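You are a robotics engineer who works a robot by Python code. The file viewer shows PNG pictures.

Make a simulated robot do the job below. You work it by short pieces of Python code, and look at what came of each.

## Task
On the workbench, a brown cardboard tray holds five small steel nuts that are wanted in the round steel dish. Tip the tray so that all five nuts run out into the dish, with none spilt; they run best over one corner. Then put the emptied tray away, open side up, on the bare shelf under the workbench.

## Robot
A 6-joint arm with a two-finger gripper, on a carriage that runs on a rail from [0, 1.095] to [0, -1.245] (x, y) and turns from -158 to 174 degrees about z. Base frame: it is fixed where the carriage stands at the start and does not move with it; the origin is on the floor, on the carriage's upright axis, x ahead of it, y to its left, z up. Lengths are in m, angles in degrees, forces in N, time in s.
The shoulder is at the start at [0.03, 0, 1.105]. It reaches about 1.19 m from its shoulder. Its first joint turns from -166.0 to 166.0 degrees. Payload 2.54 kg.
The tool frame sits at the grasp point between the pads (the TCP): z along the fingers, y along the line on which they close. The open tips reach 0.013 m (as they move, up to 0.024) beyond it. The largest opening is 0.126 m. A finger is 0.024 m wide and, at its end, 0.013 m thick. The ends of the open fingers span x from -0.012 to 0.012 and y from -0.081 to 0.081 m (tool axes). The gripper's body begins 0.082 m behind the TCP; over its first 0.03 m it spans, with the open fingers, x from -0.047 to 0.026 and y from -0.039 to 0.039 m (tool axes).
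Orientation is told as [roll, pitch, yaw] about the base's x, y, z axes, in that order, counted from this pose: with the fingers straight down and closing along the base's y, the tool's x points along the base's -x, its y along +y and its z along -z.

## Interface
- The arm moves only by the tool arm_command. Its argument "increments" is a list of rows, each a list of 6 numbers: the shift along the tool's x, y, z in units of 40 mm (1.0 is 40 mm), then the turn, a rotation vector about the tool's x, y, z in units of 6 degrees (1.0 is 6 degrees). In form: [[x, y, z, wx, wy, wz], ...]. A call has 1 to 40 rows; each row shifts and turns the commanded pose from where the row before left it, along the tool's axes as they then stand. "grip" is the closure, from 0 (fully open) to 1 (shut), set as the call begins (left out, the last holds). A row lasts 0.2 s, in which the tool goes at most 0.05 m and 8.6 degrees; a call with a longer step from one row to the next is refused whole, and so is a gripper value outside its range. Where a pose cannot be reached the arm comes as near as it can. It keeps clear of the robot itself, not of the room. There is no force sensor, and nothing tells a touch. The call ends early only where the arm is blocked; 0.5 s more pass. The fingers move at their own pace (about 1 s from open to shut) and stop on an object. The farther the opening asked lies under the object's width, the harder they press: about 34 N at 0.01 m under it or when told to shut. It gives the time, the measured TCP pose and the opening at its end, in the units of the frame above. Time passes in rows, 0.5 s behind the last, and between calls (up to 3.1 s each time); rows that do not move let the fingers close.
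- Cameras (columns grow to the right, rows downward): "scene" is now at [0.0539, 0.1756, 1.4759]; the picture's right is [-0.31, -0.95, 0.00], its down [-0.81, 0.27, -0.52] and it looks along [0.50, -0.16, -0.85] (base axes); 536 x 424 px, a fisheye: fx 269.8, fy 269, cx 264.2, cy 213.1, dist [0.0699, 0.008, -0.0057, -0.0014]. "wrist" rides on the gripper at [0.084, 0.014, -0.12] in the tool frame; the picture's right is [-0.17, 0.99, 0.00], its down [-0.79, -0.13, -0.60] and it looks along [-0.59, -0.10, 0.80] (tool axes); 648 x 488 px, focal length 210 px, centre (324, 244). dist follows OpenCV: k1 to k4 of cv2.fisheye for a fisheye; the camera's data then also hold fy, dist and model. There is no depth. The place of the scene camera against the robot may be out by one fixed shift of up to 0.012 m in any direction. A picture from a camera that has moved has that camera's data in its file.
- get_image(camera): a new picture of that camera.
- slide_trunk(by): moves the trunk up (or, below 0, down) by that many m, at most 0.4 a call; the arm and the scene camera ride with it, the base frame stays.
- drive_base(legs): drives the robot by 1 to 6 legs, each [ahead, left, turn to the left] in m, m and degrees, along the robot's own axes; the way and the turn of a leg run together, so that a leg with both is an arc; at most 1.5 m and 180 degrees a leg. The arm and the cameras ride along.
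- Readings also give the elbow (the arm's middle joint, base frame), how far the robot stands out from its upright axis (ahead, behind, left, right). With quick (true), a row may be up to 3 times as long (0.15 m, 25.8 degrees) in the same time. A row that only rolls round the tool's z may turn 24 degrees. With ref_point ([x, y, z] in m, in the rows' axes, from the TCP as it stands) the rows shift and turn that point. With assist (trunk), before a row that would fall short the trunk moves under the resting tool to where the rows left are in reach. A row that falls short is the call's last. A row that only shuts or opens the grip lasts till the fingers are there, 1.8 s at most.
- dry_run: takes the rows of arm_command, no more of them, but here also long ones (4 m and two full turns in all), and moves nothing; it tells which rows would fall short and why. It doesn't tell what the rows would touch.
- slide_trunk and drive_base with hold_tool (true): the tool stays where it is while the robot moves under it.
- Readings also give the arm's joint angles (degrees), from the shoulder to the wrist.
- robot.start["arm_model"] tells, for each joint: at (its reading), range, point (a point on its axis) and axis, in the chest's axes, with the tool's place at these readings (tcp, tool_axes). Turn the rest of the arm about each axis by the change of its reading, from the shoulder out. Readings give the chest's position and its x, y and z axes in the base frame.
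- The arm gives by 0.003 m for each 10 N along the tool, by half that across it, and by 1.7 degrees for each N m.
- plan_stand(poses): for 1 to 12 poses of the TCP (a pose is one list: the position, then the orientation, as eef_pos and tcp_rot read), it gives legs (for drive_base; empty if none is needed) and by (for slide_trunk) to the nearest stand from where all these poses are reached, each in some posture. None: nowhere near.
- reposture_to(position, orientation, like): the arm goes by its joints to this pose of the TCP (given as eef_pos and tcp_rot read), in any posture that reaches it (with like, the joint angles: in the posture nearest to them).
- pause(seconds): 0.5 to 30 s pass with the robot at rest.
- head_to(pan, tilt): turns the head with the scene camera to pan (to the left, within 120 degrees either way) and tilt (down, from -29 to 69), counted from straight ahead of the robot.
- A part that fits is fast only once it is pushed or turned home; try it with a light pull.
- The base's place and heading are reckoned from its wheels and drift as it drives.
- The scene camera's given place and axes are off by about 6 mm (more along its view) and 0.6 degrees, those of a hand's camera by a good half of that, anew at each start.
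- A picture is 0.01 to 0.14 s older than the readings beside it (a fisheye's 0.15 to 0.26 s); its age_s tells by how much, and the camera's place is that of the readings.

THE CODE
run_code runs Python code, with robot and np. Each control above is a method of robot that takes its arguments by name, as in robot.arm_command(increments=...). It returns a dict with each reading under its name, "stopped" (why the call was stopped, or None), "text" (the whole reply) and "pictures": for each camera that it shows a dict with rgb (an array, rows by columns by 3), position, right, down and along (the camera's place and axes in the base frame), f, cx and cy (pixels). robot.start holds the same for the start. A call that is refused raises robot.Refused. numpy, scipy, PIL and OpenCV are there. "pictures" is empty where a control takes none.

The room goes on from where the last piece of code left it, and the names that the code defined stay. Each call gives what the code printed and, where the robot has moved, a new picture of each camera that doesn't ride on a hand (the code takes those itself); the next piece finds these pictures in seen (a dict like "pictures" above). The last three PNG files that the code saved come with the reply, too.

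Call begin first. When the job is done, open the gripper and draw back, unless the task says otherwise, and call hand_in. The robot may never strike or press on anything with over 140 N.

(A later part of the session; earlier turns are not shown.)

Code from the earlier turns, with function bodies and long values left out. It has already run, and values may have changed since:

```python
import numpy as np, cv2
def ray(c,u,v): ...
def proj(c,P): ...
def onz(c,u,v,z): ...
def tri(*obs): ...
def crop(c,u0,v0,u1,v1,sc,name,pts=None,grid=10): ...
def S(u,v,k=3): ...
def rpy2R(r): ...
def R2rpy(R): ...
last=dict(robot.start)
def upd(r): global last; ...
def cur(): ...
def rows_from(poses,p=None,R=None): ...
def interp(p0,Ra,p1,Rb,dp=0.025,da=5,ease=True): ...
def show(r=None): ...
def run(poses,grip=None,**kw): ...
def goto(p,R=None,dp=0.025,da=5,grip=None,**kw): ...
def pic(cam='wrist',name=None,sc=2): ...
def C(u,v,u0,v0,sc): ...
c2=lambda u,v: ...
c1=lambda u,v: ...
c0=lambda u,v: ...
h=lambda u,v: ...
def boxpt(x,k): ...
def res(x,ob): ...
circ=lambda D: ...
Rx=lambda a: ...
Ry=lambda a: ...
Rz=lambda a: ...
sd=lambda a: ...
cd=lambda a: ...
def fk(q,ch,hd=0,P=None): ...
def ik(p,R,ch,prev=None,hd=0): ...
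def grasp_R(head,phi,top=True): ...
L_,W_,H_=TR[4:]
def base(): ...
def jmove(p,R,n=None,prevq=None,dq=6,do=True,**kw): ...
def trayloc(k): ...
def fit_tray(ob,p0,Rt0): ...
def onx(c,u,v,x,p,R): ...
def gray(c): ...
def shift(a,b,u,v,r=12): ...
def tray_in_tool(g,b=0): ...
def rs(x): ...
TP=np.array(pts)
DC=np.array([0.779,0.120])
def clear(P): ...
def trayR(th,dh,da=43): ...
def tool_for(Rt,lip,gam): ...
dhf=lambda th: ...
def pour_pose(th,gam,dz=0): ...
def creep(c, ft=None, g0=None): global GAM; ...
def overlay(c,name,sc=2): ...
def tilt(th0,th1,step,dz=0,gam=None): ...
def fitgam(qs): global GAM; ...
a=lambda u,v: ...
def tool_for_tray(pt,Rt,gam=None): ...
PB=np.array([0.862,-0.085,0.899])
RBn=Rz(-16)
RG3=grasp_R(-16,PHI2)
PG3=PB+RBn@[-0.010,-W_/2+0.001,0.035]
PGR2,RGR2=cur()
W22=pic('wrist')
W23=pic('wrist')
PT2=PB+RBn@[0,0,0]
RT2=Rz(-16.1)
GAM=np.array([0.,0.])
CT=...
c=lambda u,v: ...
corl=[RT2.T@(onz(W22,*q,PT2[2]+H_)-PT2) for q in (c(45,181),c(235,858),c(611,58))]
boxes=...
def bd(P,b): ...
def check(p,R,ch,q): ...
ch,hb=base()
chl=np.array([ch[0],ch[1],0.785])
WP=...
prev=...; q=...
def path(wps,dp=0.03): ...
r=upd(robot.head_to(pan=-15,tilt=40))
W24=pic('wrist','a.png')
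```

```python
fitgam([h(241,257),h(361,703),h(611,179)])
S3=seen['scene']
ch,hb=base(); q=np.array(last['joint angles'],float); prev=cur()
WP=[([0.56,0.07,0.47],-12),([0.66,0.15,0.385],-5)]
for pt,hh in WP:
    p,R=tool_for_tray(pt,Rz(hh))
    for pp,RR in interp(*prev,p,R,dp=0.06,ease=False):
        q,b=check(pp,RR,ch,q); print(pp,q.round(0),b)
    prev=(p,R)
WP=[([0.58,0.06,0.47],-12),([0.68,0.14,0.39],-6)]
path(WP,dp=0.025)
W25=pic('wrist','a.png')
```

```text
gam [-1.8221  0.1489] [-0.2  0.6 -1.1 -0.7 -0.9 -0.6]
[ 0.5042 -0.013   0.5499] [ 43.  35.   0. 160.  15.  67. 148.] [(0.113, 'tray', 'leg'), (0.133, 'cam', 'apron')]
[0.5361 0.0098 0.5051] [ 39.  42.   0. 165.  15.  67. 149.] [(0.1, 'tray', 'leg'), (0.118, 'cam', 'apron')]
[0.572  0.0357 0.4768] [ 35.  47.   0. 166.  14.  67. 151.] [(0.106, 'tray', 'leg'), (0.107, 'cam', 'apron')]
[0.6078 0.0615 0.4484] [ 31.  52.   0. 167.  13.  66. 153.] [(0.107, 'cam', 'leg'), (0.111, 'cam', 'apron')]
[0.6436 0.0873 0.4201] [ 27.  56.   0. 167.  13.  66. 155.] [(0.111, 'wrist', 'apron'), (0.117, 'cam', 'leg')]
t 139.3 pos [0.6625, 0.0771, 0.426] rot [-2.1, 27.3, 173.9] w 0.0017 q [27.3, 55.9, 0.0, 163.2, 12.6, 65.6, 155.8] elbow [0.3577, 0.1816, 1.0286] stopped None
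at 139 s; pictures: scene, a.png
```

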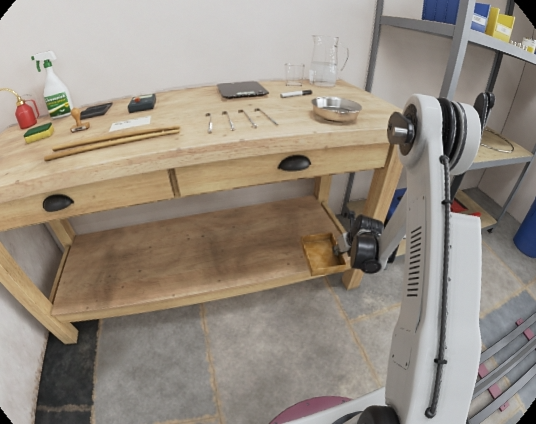

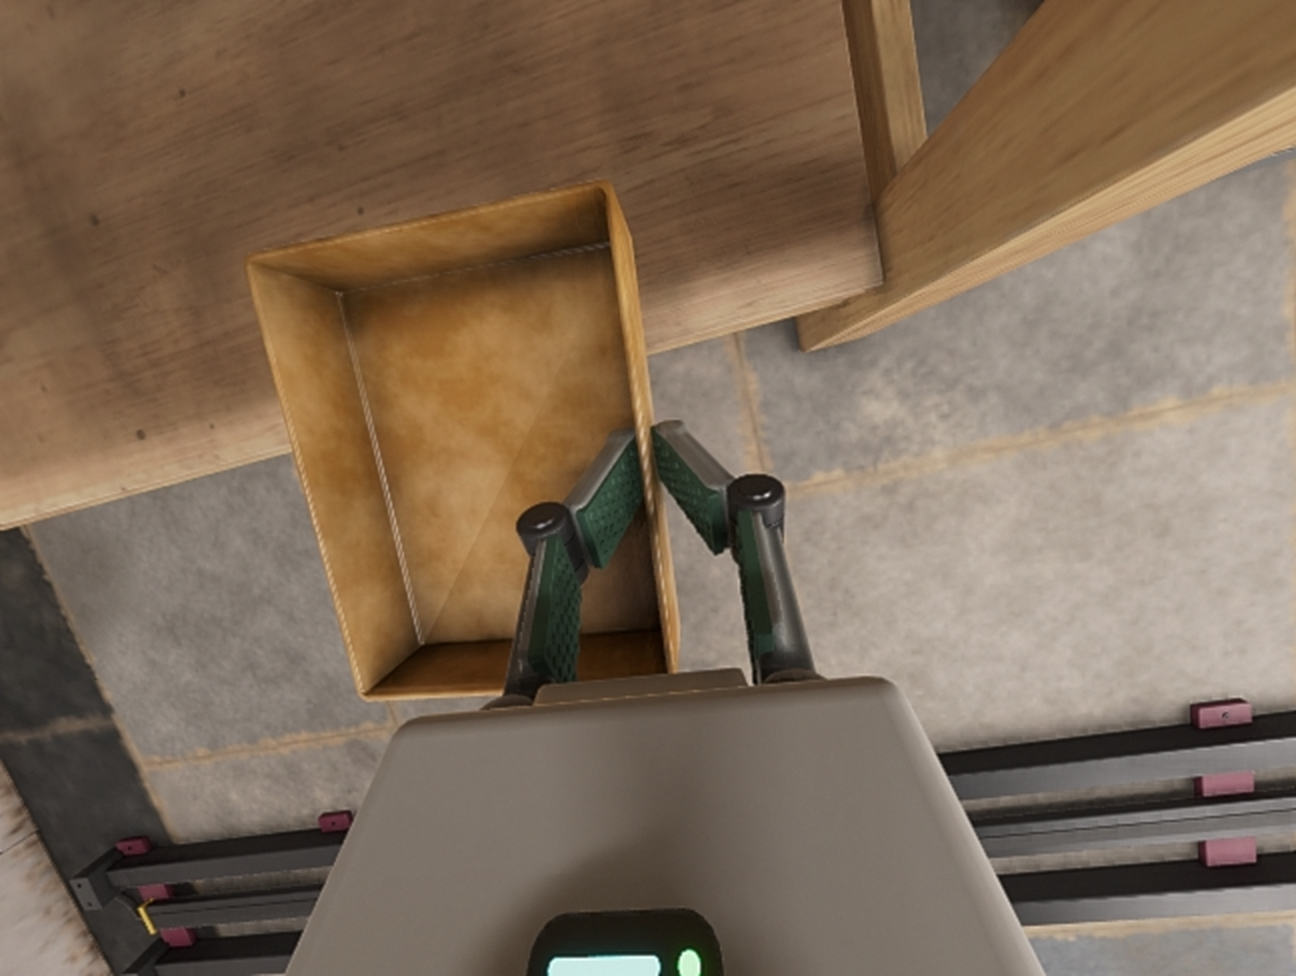

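```python
path([([0.76,0.19,0.345],-2)],dp=0.025)
W26=pic('wrist','a.png')
path([([0.835,0.22,0.31],0)],dp=0.02)
W27=pic('wrist','b.png')
print(check(*cur(),base()[0],np.array(last['joint angles'],float)))
```

```text
t 141.4 pos [0.7475, 0.1272, 0.3816] rot [-2.4, 27.0, 178.0] w 0.0017 q [20.5, 64.1, 0.0, 158.8, 11.5, 65.3, 158.6] elbow [0.4061, 0.2106, 0.9757] stopped None
t 143.5 pos [0.8235, 0.1572, 0.3427] rot [-1.6, 26.8, -179.8] w 0.0017 q [16.3, 71.9, 0.0, 152.4, 9.9, 64.9, 161.0] elbow [0.437, 0.23, 0.9195] stopped None
(array([ 16.2159,  72.1098,   0.    , 152.9123,   9.7256,  64.8567, 161.1952]), [(0.067, 'tray', 'shelf'), (0.068, 'fore', 'apron')])
at 144 s; pictures: scene, a.png, b.png
```

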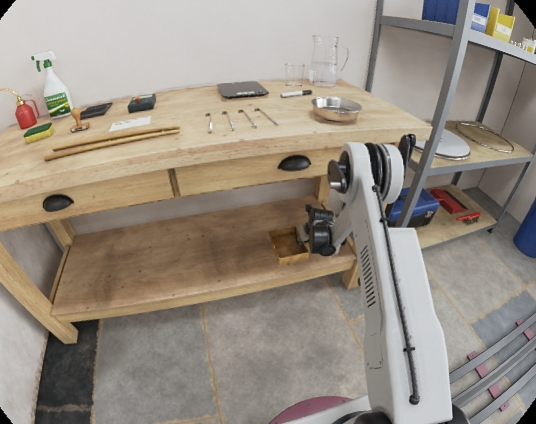

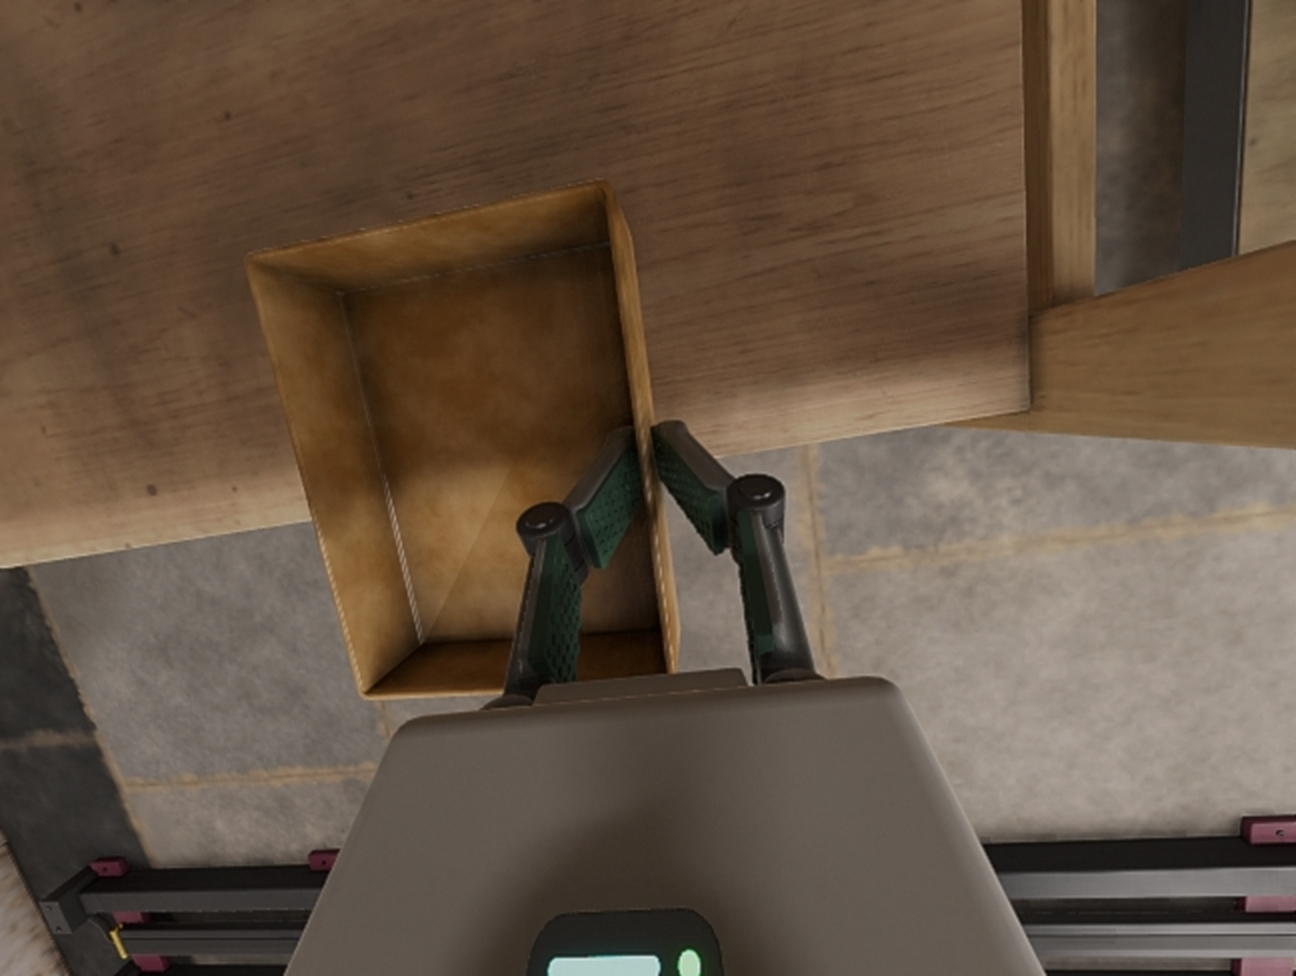

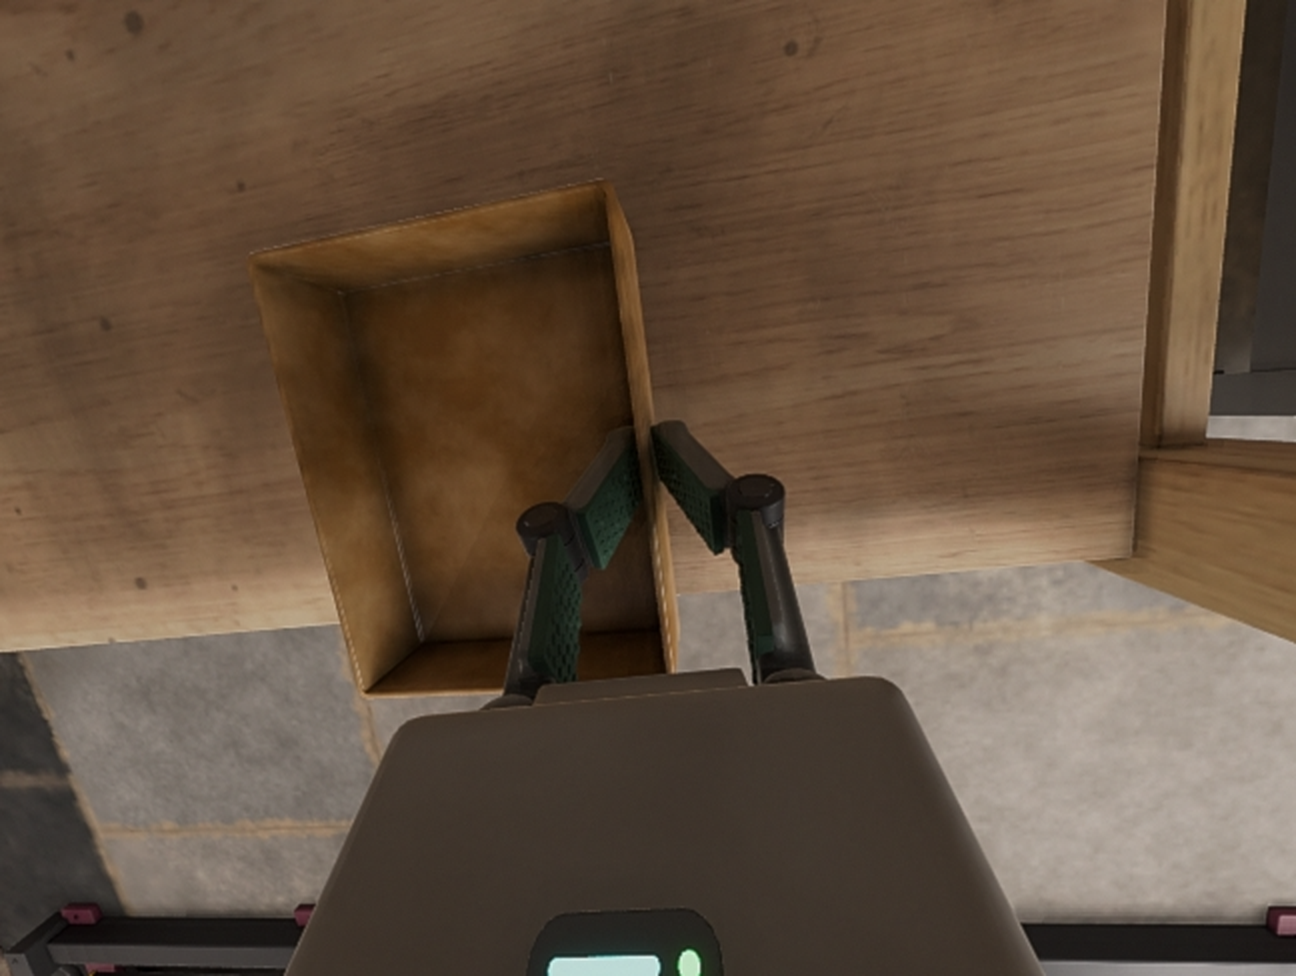

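```python
fitgam([h(249,255),h(363,698),h(612,179)])
print(tri((W24,*h(100,398)),(W25,*h(140,435)),(W26,*h(152,490)),(W27,*h(140,583))))
print(tri((W25,*h(93,219)),(W26,*h(114,248)),(W27,*h(105,324))))
print(tri((W25,*h(181,93)),(W26,*h(226,116)),(W27,*h(240,186))))
print(tri((W25,*h(882,285)),(W26,*h(1029,410)),(W27,*h(1132,557))))
print(tri((W26,*h(78,7)),(W27,*h(134,22))))
for q in [(20,651),(320,626),(850,581),(1100,560)]: print(onz(W27,*h(*q),0.235))
```

```text
gam [-2.9589  0.0354] [-0.5  0.9 -1.6 -1.2 -0.7 -0.6]
(array([0.7795, 0.54  , 0.2552]), [0.0337, 0.0106, 0.0126, 0.0105])
(array([0.9463, 0.4952, 0.2453]), [0.001, 0.0012, 0.0003])
(array([1.0056, 0.3826, 0.242 ]), [0.0005, 0.0004, 0.0001])
(array([ 0.7352, -0.0881,  0.2401]), [0.0011, 0.0011, 0.0004])
(array([0.9505, 0.2854, 0.3721]), [0.0179, 0.0179])
[0.7298 0.6837 0.235 ]
[0.7305 0.4183 0.235 ]
[0.732 0.058 0.235]
[ 0.7324 -0.0773  0.235 ]
at 144 s; pictures: none, as the robot has not moved
```

```python
path([([0.862,0.23,0.295],0),([0.862,0.23,0.265],0)],dp=0.012)
W28=pic('wrist','a.png')
def ortho(c,z,xr,yr,res=0.001):
    X,Y=np.meshgrid(np.arange(*xr,res),np.arange(*yr,res),indexing='ij')
    P=np.stack([X,Y,np.full_like(X,z)],-1)-c['position']
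    zz=P@c['along']; u=c['cx']+c['f']*(P@c['right'])/zz; v=c['cy']+c['f']*(P@c['down'])/zz
    g=cv2.remap(gray(c),u.astype(np.float32),v.astype(np.float32),cv2.INTER_LINEAR)
    g=cv2.GaussianBlur(g,(0,0),1.2)-cv2.GaussianBlur(g,(0,0),6); g=g[8:-8,8:-8]
    return (g-g.mean())/g.std()
zs=np.arange(0.22,0.265,0.001)
for A,B in ((W25,W27),(W26,W27),(W26,W28),(W25,W28)):
    for xr,yr in (((0.78,0.92),(-0.07,0.04)),((0.76,0.98),(0.42,0.55))):
        sc=[(ortho(A,z,xr,yr)*ortho(B,z,xr,yr)).mean() for z in zs]; print(round(zs[np.argmax(sc)],3),round(max(sc),2),end=' | ')
    print()
```

```text
t 145.8 pos [0.8519, 0.1651, 0.299] rot [-3.4, 27.1, 180.0] w 0.0017 q [15.6, 78.7, 0.0, 150.3, 11.3, 65.0, 161.3] elbow [0.4493, 0.2326, 0.8689] stopped None
0.242 0.95 | 0.244 0.96 | 
0.247 0.93 | 0.245 0.81 | 
0.247 0.95 | 0.249 0.4 | 
0.243 0.9 | 0.246 0.58 |
at 146 s; pictures: scene, a.png
```

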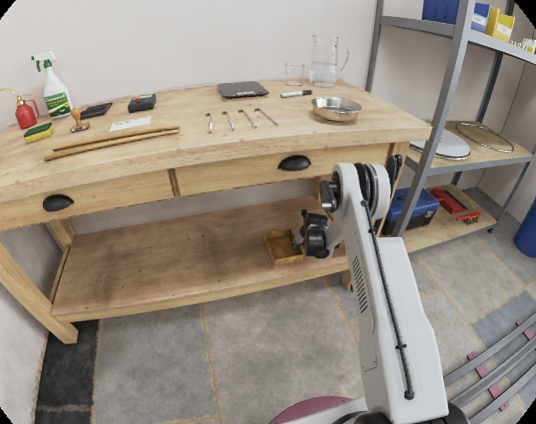

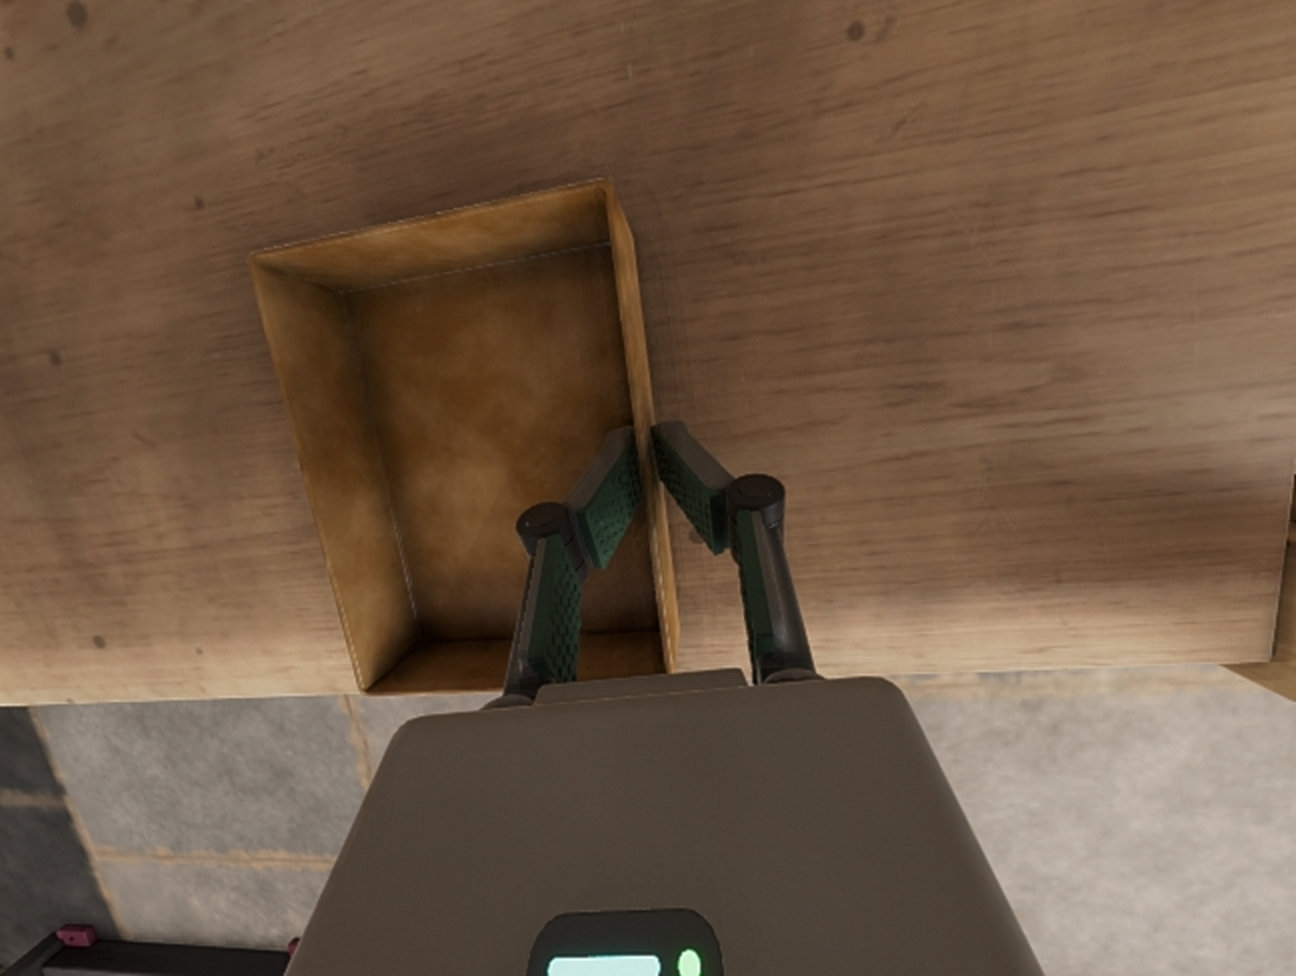

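```python
fts=[(128,131),(184,344),(304,94)]
for z in (0.251,0.247,0.2445):
    goto(*tool_for_tray([0.862,0.23,z],Rz(0)),dp=0.005)
    Wn=pic('wrist'); print(z,[shift(W28,Wn,*f,r=8) for f in fts])
crop(Wn,0,0,648,488,2,'a.png',grid=0)
```

```text
t 147.2 pos [0.8521, 0.1665, 0.2871] rot [-3.4, 27.1, 180.0] w 0.0017 q [15.6, 79.9, 0.0, 150.8, 11.3, 65.0, 161.3] elbow [0.4527, 0.2316, 0.8577] stopped None
0.251 [array([0.03, 0.07], dtype=float32), array([-0.23, -0.33], dtype=float32), array([0.25, 0.11], dtype=float32)]
t 148.7 pos [0.8514, 0.1646, 0.2836] rot [-2.8, 26.8, -179.8] w 0.0017 q [15.5, 80.5, 0.0, 151.0, 10.7, 65.0, 161.4] elbow [0.453, 0.2313, 0.8546] stopped None
0.247 [array([0.54, 0.18], dtype=float32), array([-0.12, -0.85], dtype=float32), array([0.3, 0.1], dtype=float32)]
t 149.4 pos [0.851, 0.166, 0.2793] rot [-3.3, 27.1, 180.1] w 0.0017 q [15.5, 80.9, 0.0, 151.3, 11.2, 64.9, 161.4] elbow [0.4572, 0.2321, 0.8498] stopped None
0.2445 [array([ 0.05, -0.06], dtype=float32), array([-0.28, -0.08], dtype=float32), array([0.22, 0.24], dtype=float32)]
at 149 s; pictures: scene, a.png
```

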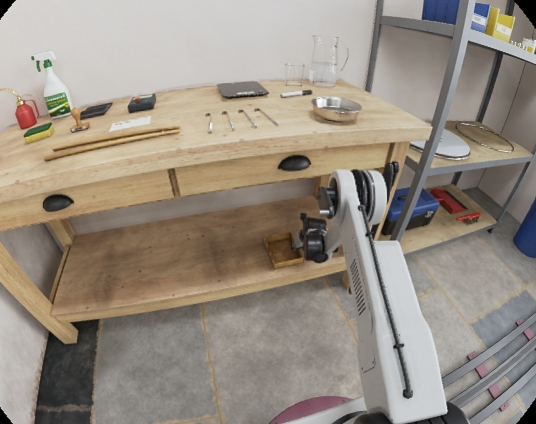

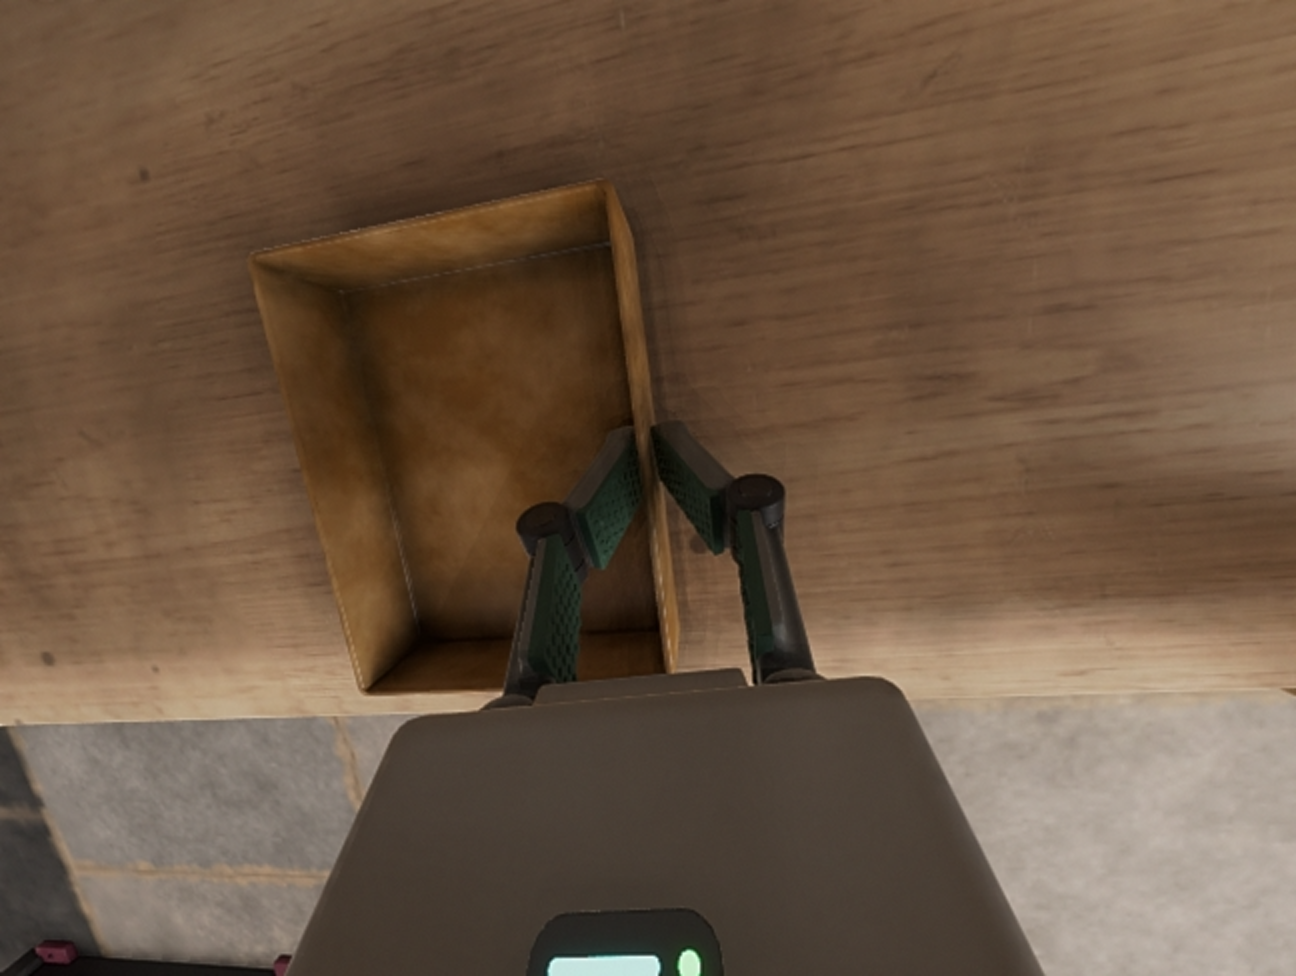

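```python
p,R=cur()
run([(p+[0,0,-0.001],R),(p+[0,0,-0.001],R)])
Wn=pic('wrist'); print([shift(W28,Wn,*f,r=8) for f in fts])
r=upd(robot.arm_command(increments=[[0]*6]*4,grip=0.72)); show()
Wm=pic('wrist'); print([shift(Wn,Wm,*f,r=8) for f in fts])
p,R=cur()
goto(p+[-0.012,0,0.06],R,dp=0.012)
W29=pic('wrist','a.png')
```

```text
t 149.8 pos [0.8509, 0.1659, 0.2793] rot [-3.3, 27.1, 180.0] w 0.0017 q [15.5, 81.0, 0.0, 151.3, 11.2, 64.9, 161.4] elbow [0.4572, 0.2321, 0.8498] stopped None
[array([0.14, 0.22], dtype=float32), array([-0.3 , -0.34], dtype=float32), array([0.08, 0.03], dtype=float32)]
t 151.2 pos [0.8511, 0.1664, 0.2786] rot [-3.3, 27.1, 180.1] w 0.0337 q [15.5, 81.1, 0.0, 151.3, 11.2, 64.9, 161.4] elbow [0.4572, 0.2321, 0.8498] stopped None
[array([-1.22, -0.65], dtype=float32), array([-0.88,  0.85], dtype=float32), array([-0.44, -0.85], dtype=float32)]
t 153.4 pos [0.8379, 0.1668, 0.3371] rot [-3.3, 27.1, 180.1] w 0.0337 q [15.8, 73.4, 0.0, 151.0, 11.3, 65.0, 161.1] elbow [0.4437, 0.2342, 0.9082] stopped None
at 153 s; pictures: scene, a.png
```

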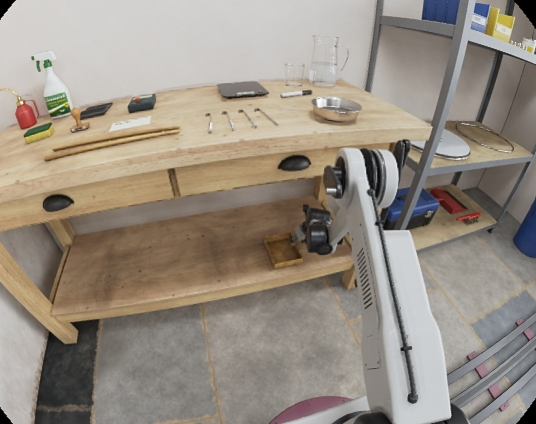

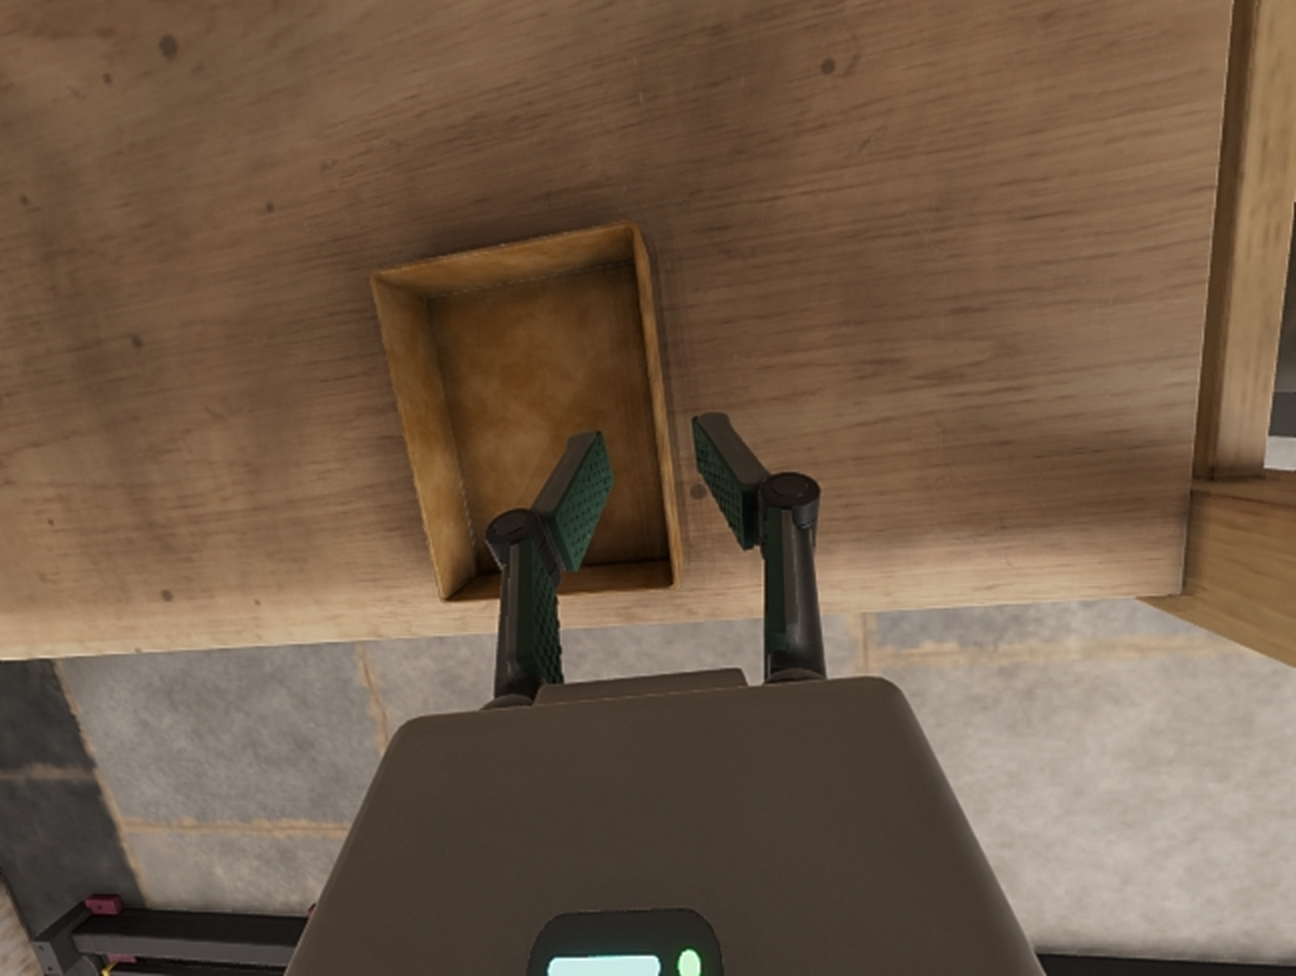

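```python
path([([0.76,0.19,0.345],-2),([0.68,0.14,0.39],-6),([0.58,0.06,0.47],-12),([0.50,0.02,0.56],-16)],dp=0.03)
r=upd(robot.arm_command(increments=[[0]*6],grip=0.0))
path([([0.49,0.02,0.80],-16)],dp=0.035)
r=upd(robot.slide_trunk(by=0.3)); show()
goto([0.68,0.10,1.12],grasp_R(-5,50),dp=0.03)
W30=pic('wrist','a.png')
crop(W30,0,0,648,488,2,'a.png',pts=circ([*DC,0.9396,0.0752]),grid=0)
```

```text
t 158.5 pos [0.4706, -0.0392, 0.5955] rot [-3.3, 27.2, 164.0] w 0.0337 q [48.2, 28.5, 0.0, 153.1, 18.2, 69.2, 143.7] elbow [0.1675, 0.1892, 1.1747] stopped None
t 162.2 pos [0.462, -0.0364, 0.8344] rot [-3.3, 27.1, 164.0] w 0.125 q [48.8, 3.0, 0.0, 116.3, 18.3, 69.4, 143.2] elbow [0.0452, 0.3318, 1.2263] stopped None
t 166.4 pos [0.4638, -0.0369, 1.1337] rot [-3.3, 27.2, 164.0] w 0.125 q [48.8, 2.9, 0.0, 116.3, 18.4, 69.3, 143.1] elbow [0.0437, 0.3311, 1.5253] stopped None
t 169.2 pos [0.6807, 0.1002, 1.1216] rot [0.5, 49.5, 175.5] w 0.125 q [26.5, 11.9, 0.0, 126.1, 22.9, 44.8, 148.9] elbow [0.1145, 0.3061, 1.517] stopped None
at 169 s; pictures: scene, a.png
```

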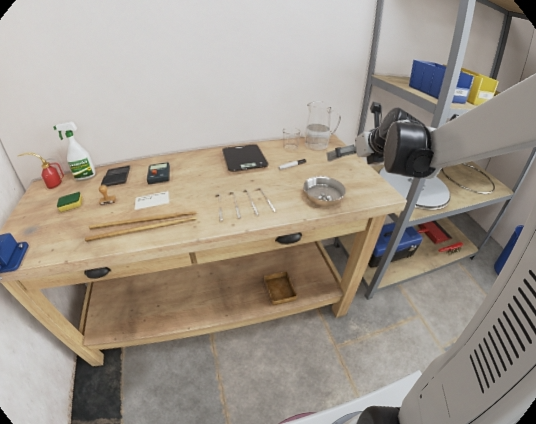

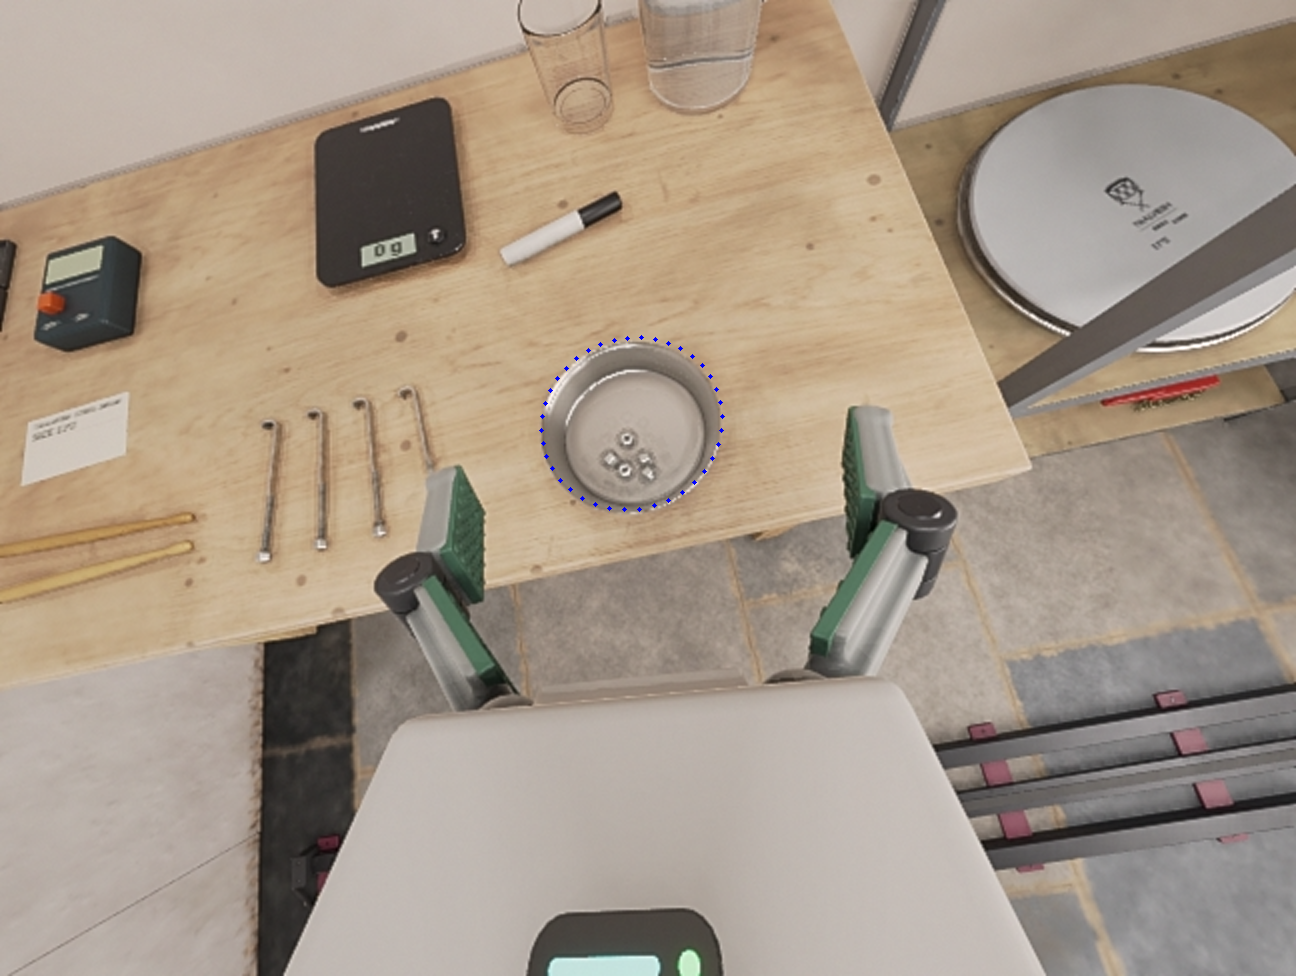

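```python
goto([0.56,0.10,1.18],dp=0.03)
crop(W30,265,160,370,265,8,'a.png',grid=0)
crop(pic('scene'),200,90,420,340,4,'b.png',grid=0)
```

```text
t 171.2 pos [0.5595, 0.0999, 1.1773] rot [0.5, 49.6, 175.5] w 0.125 q [33.8, -5.5, 0.0, 118.2, 29.3, 48.1, 139.7] elbow [-0.0054, 0.3707, 1.5259] stopped None
at 171 s; pictures: scene, a.png, b.png
```

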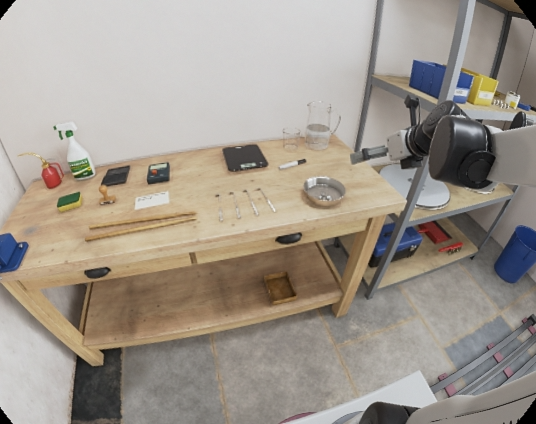

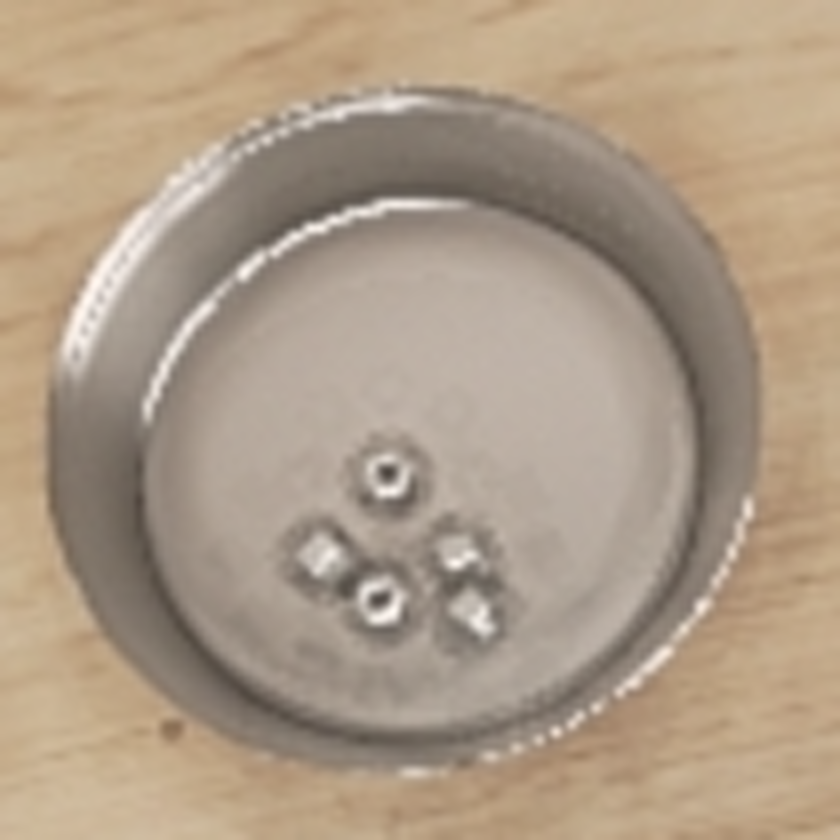

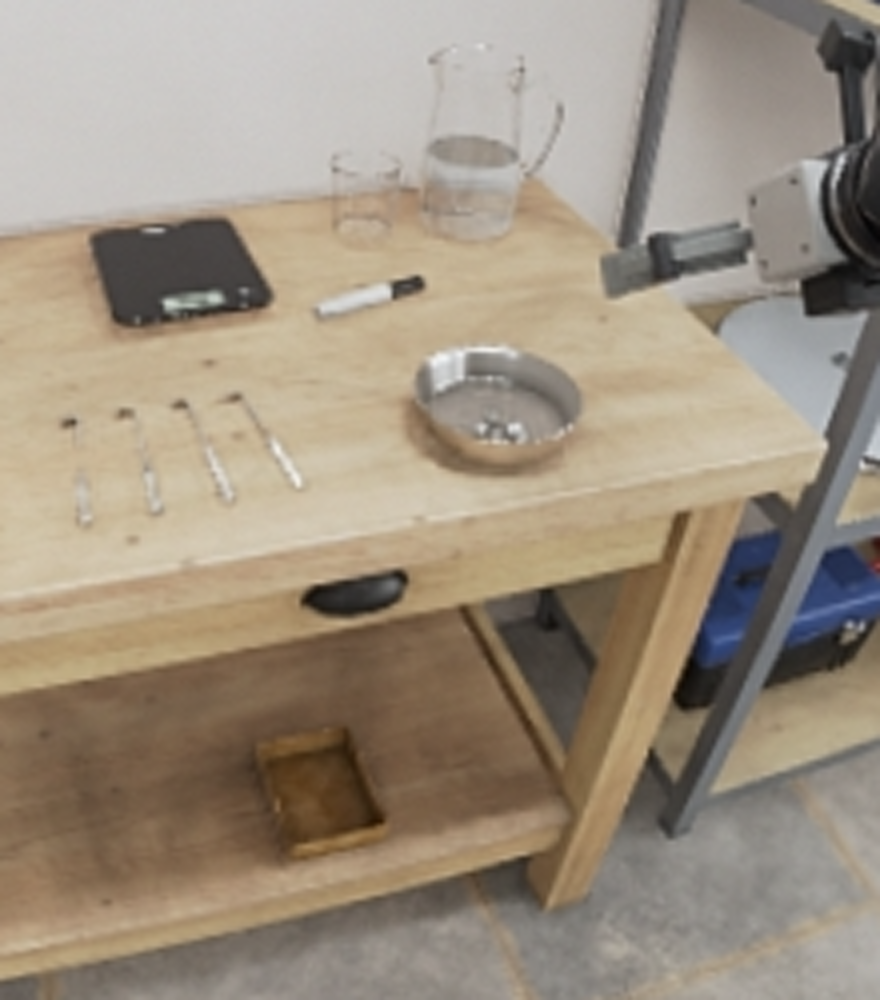

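Request:
hand_in()

```text
Handed in.
```

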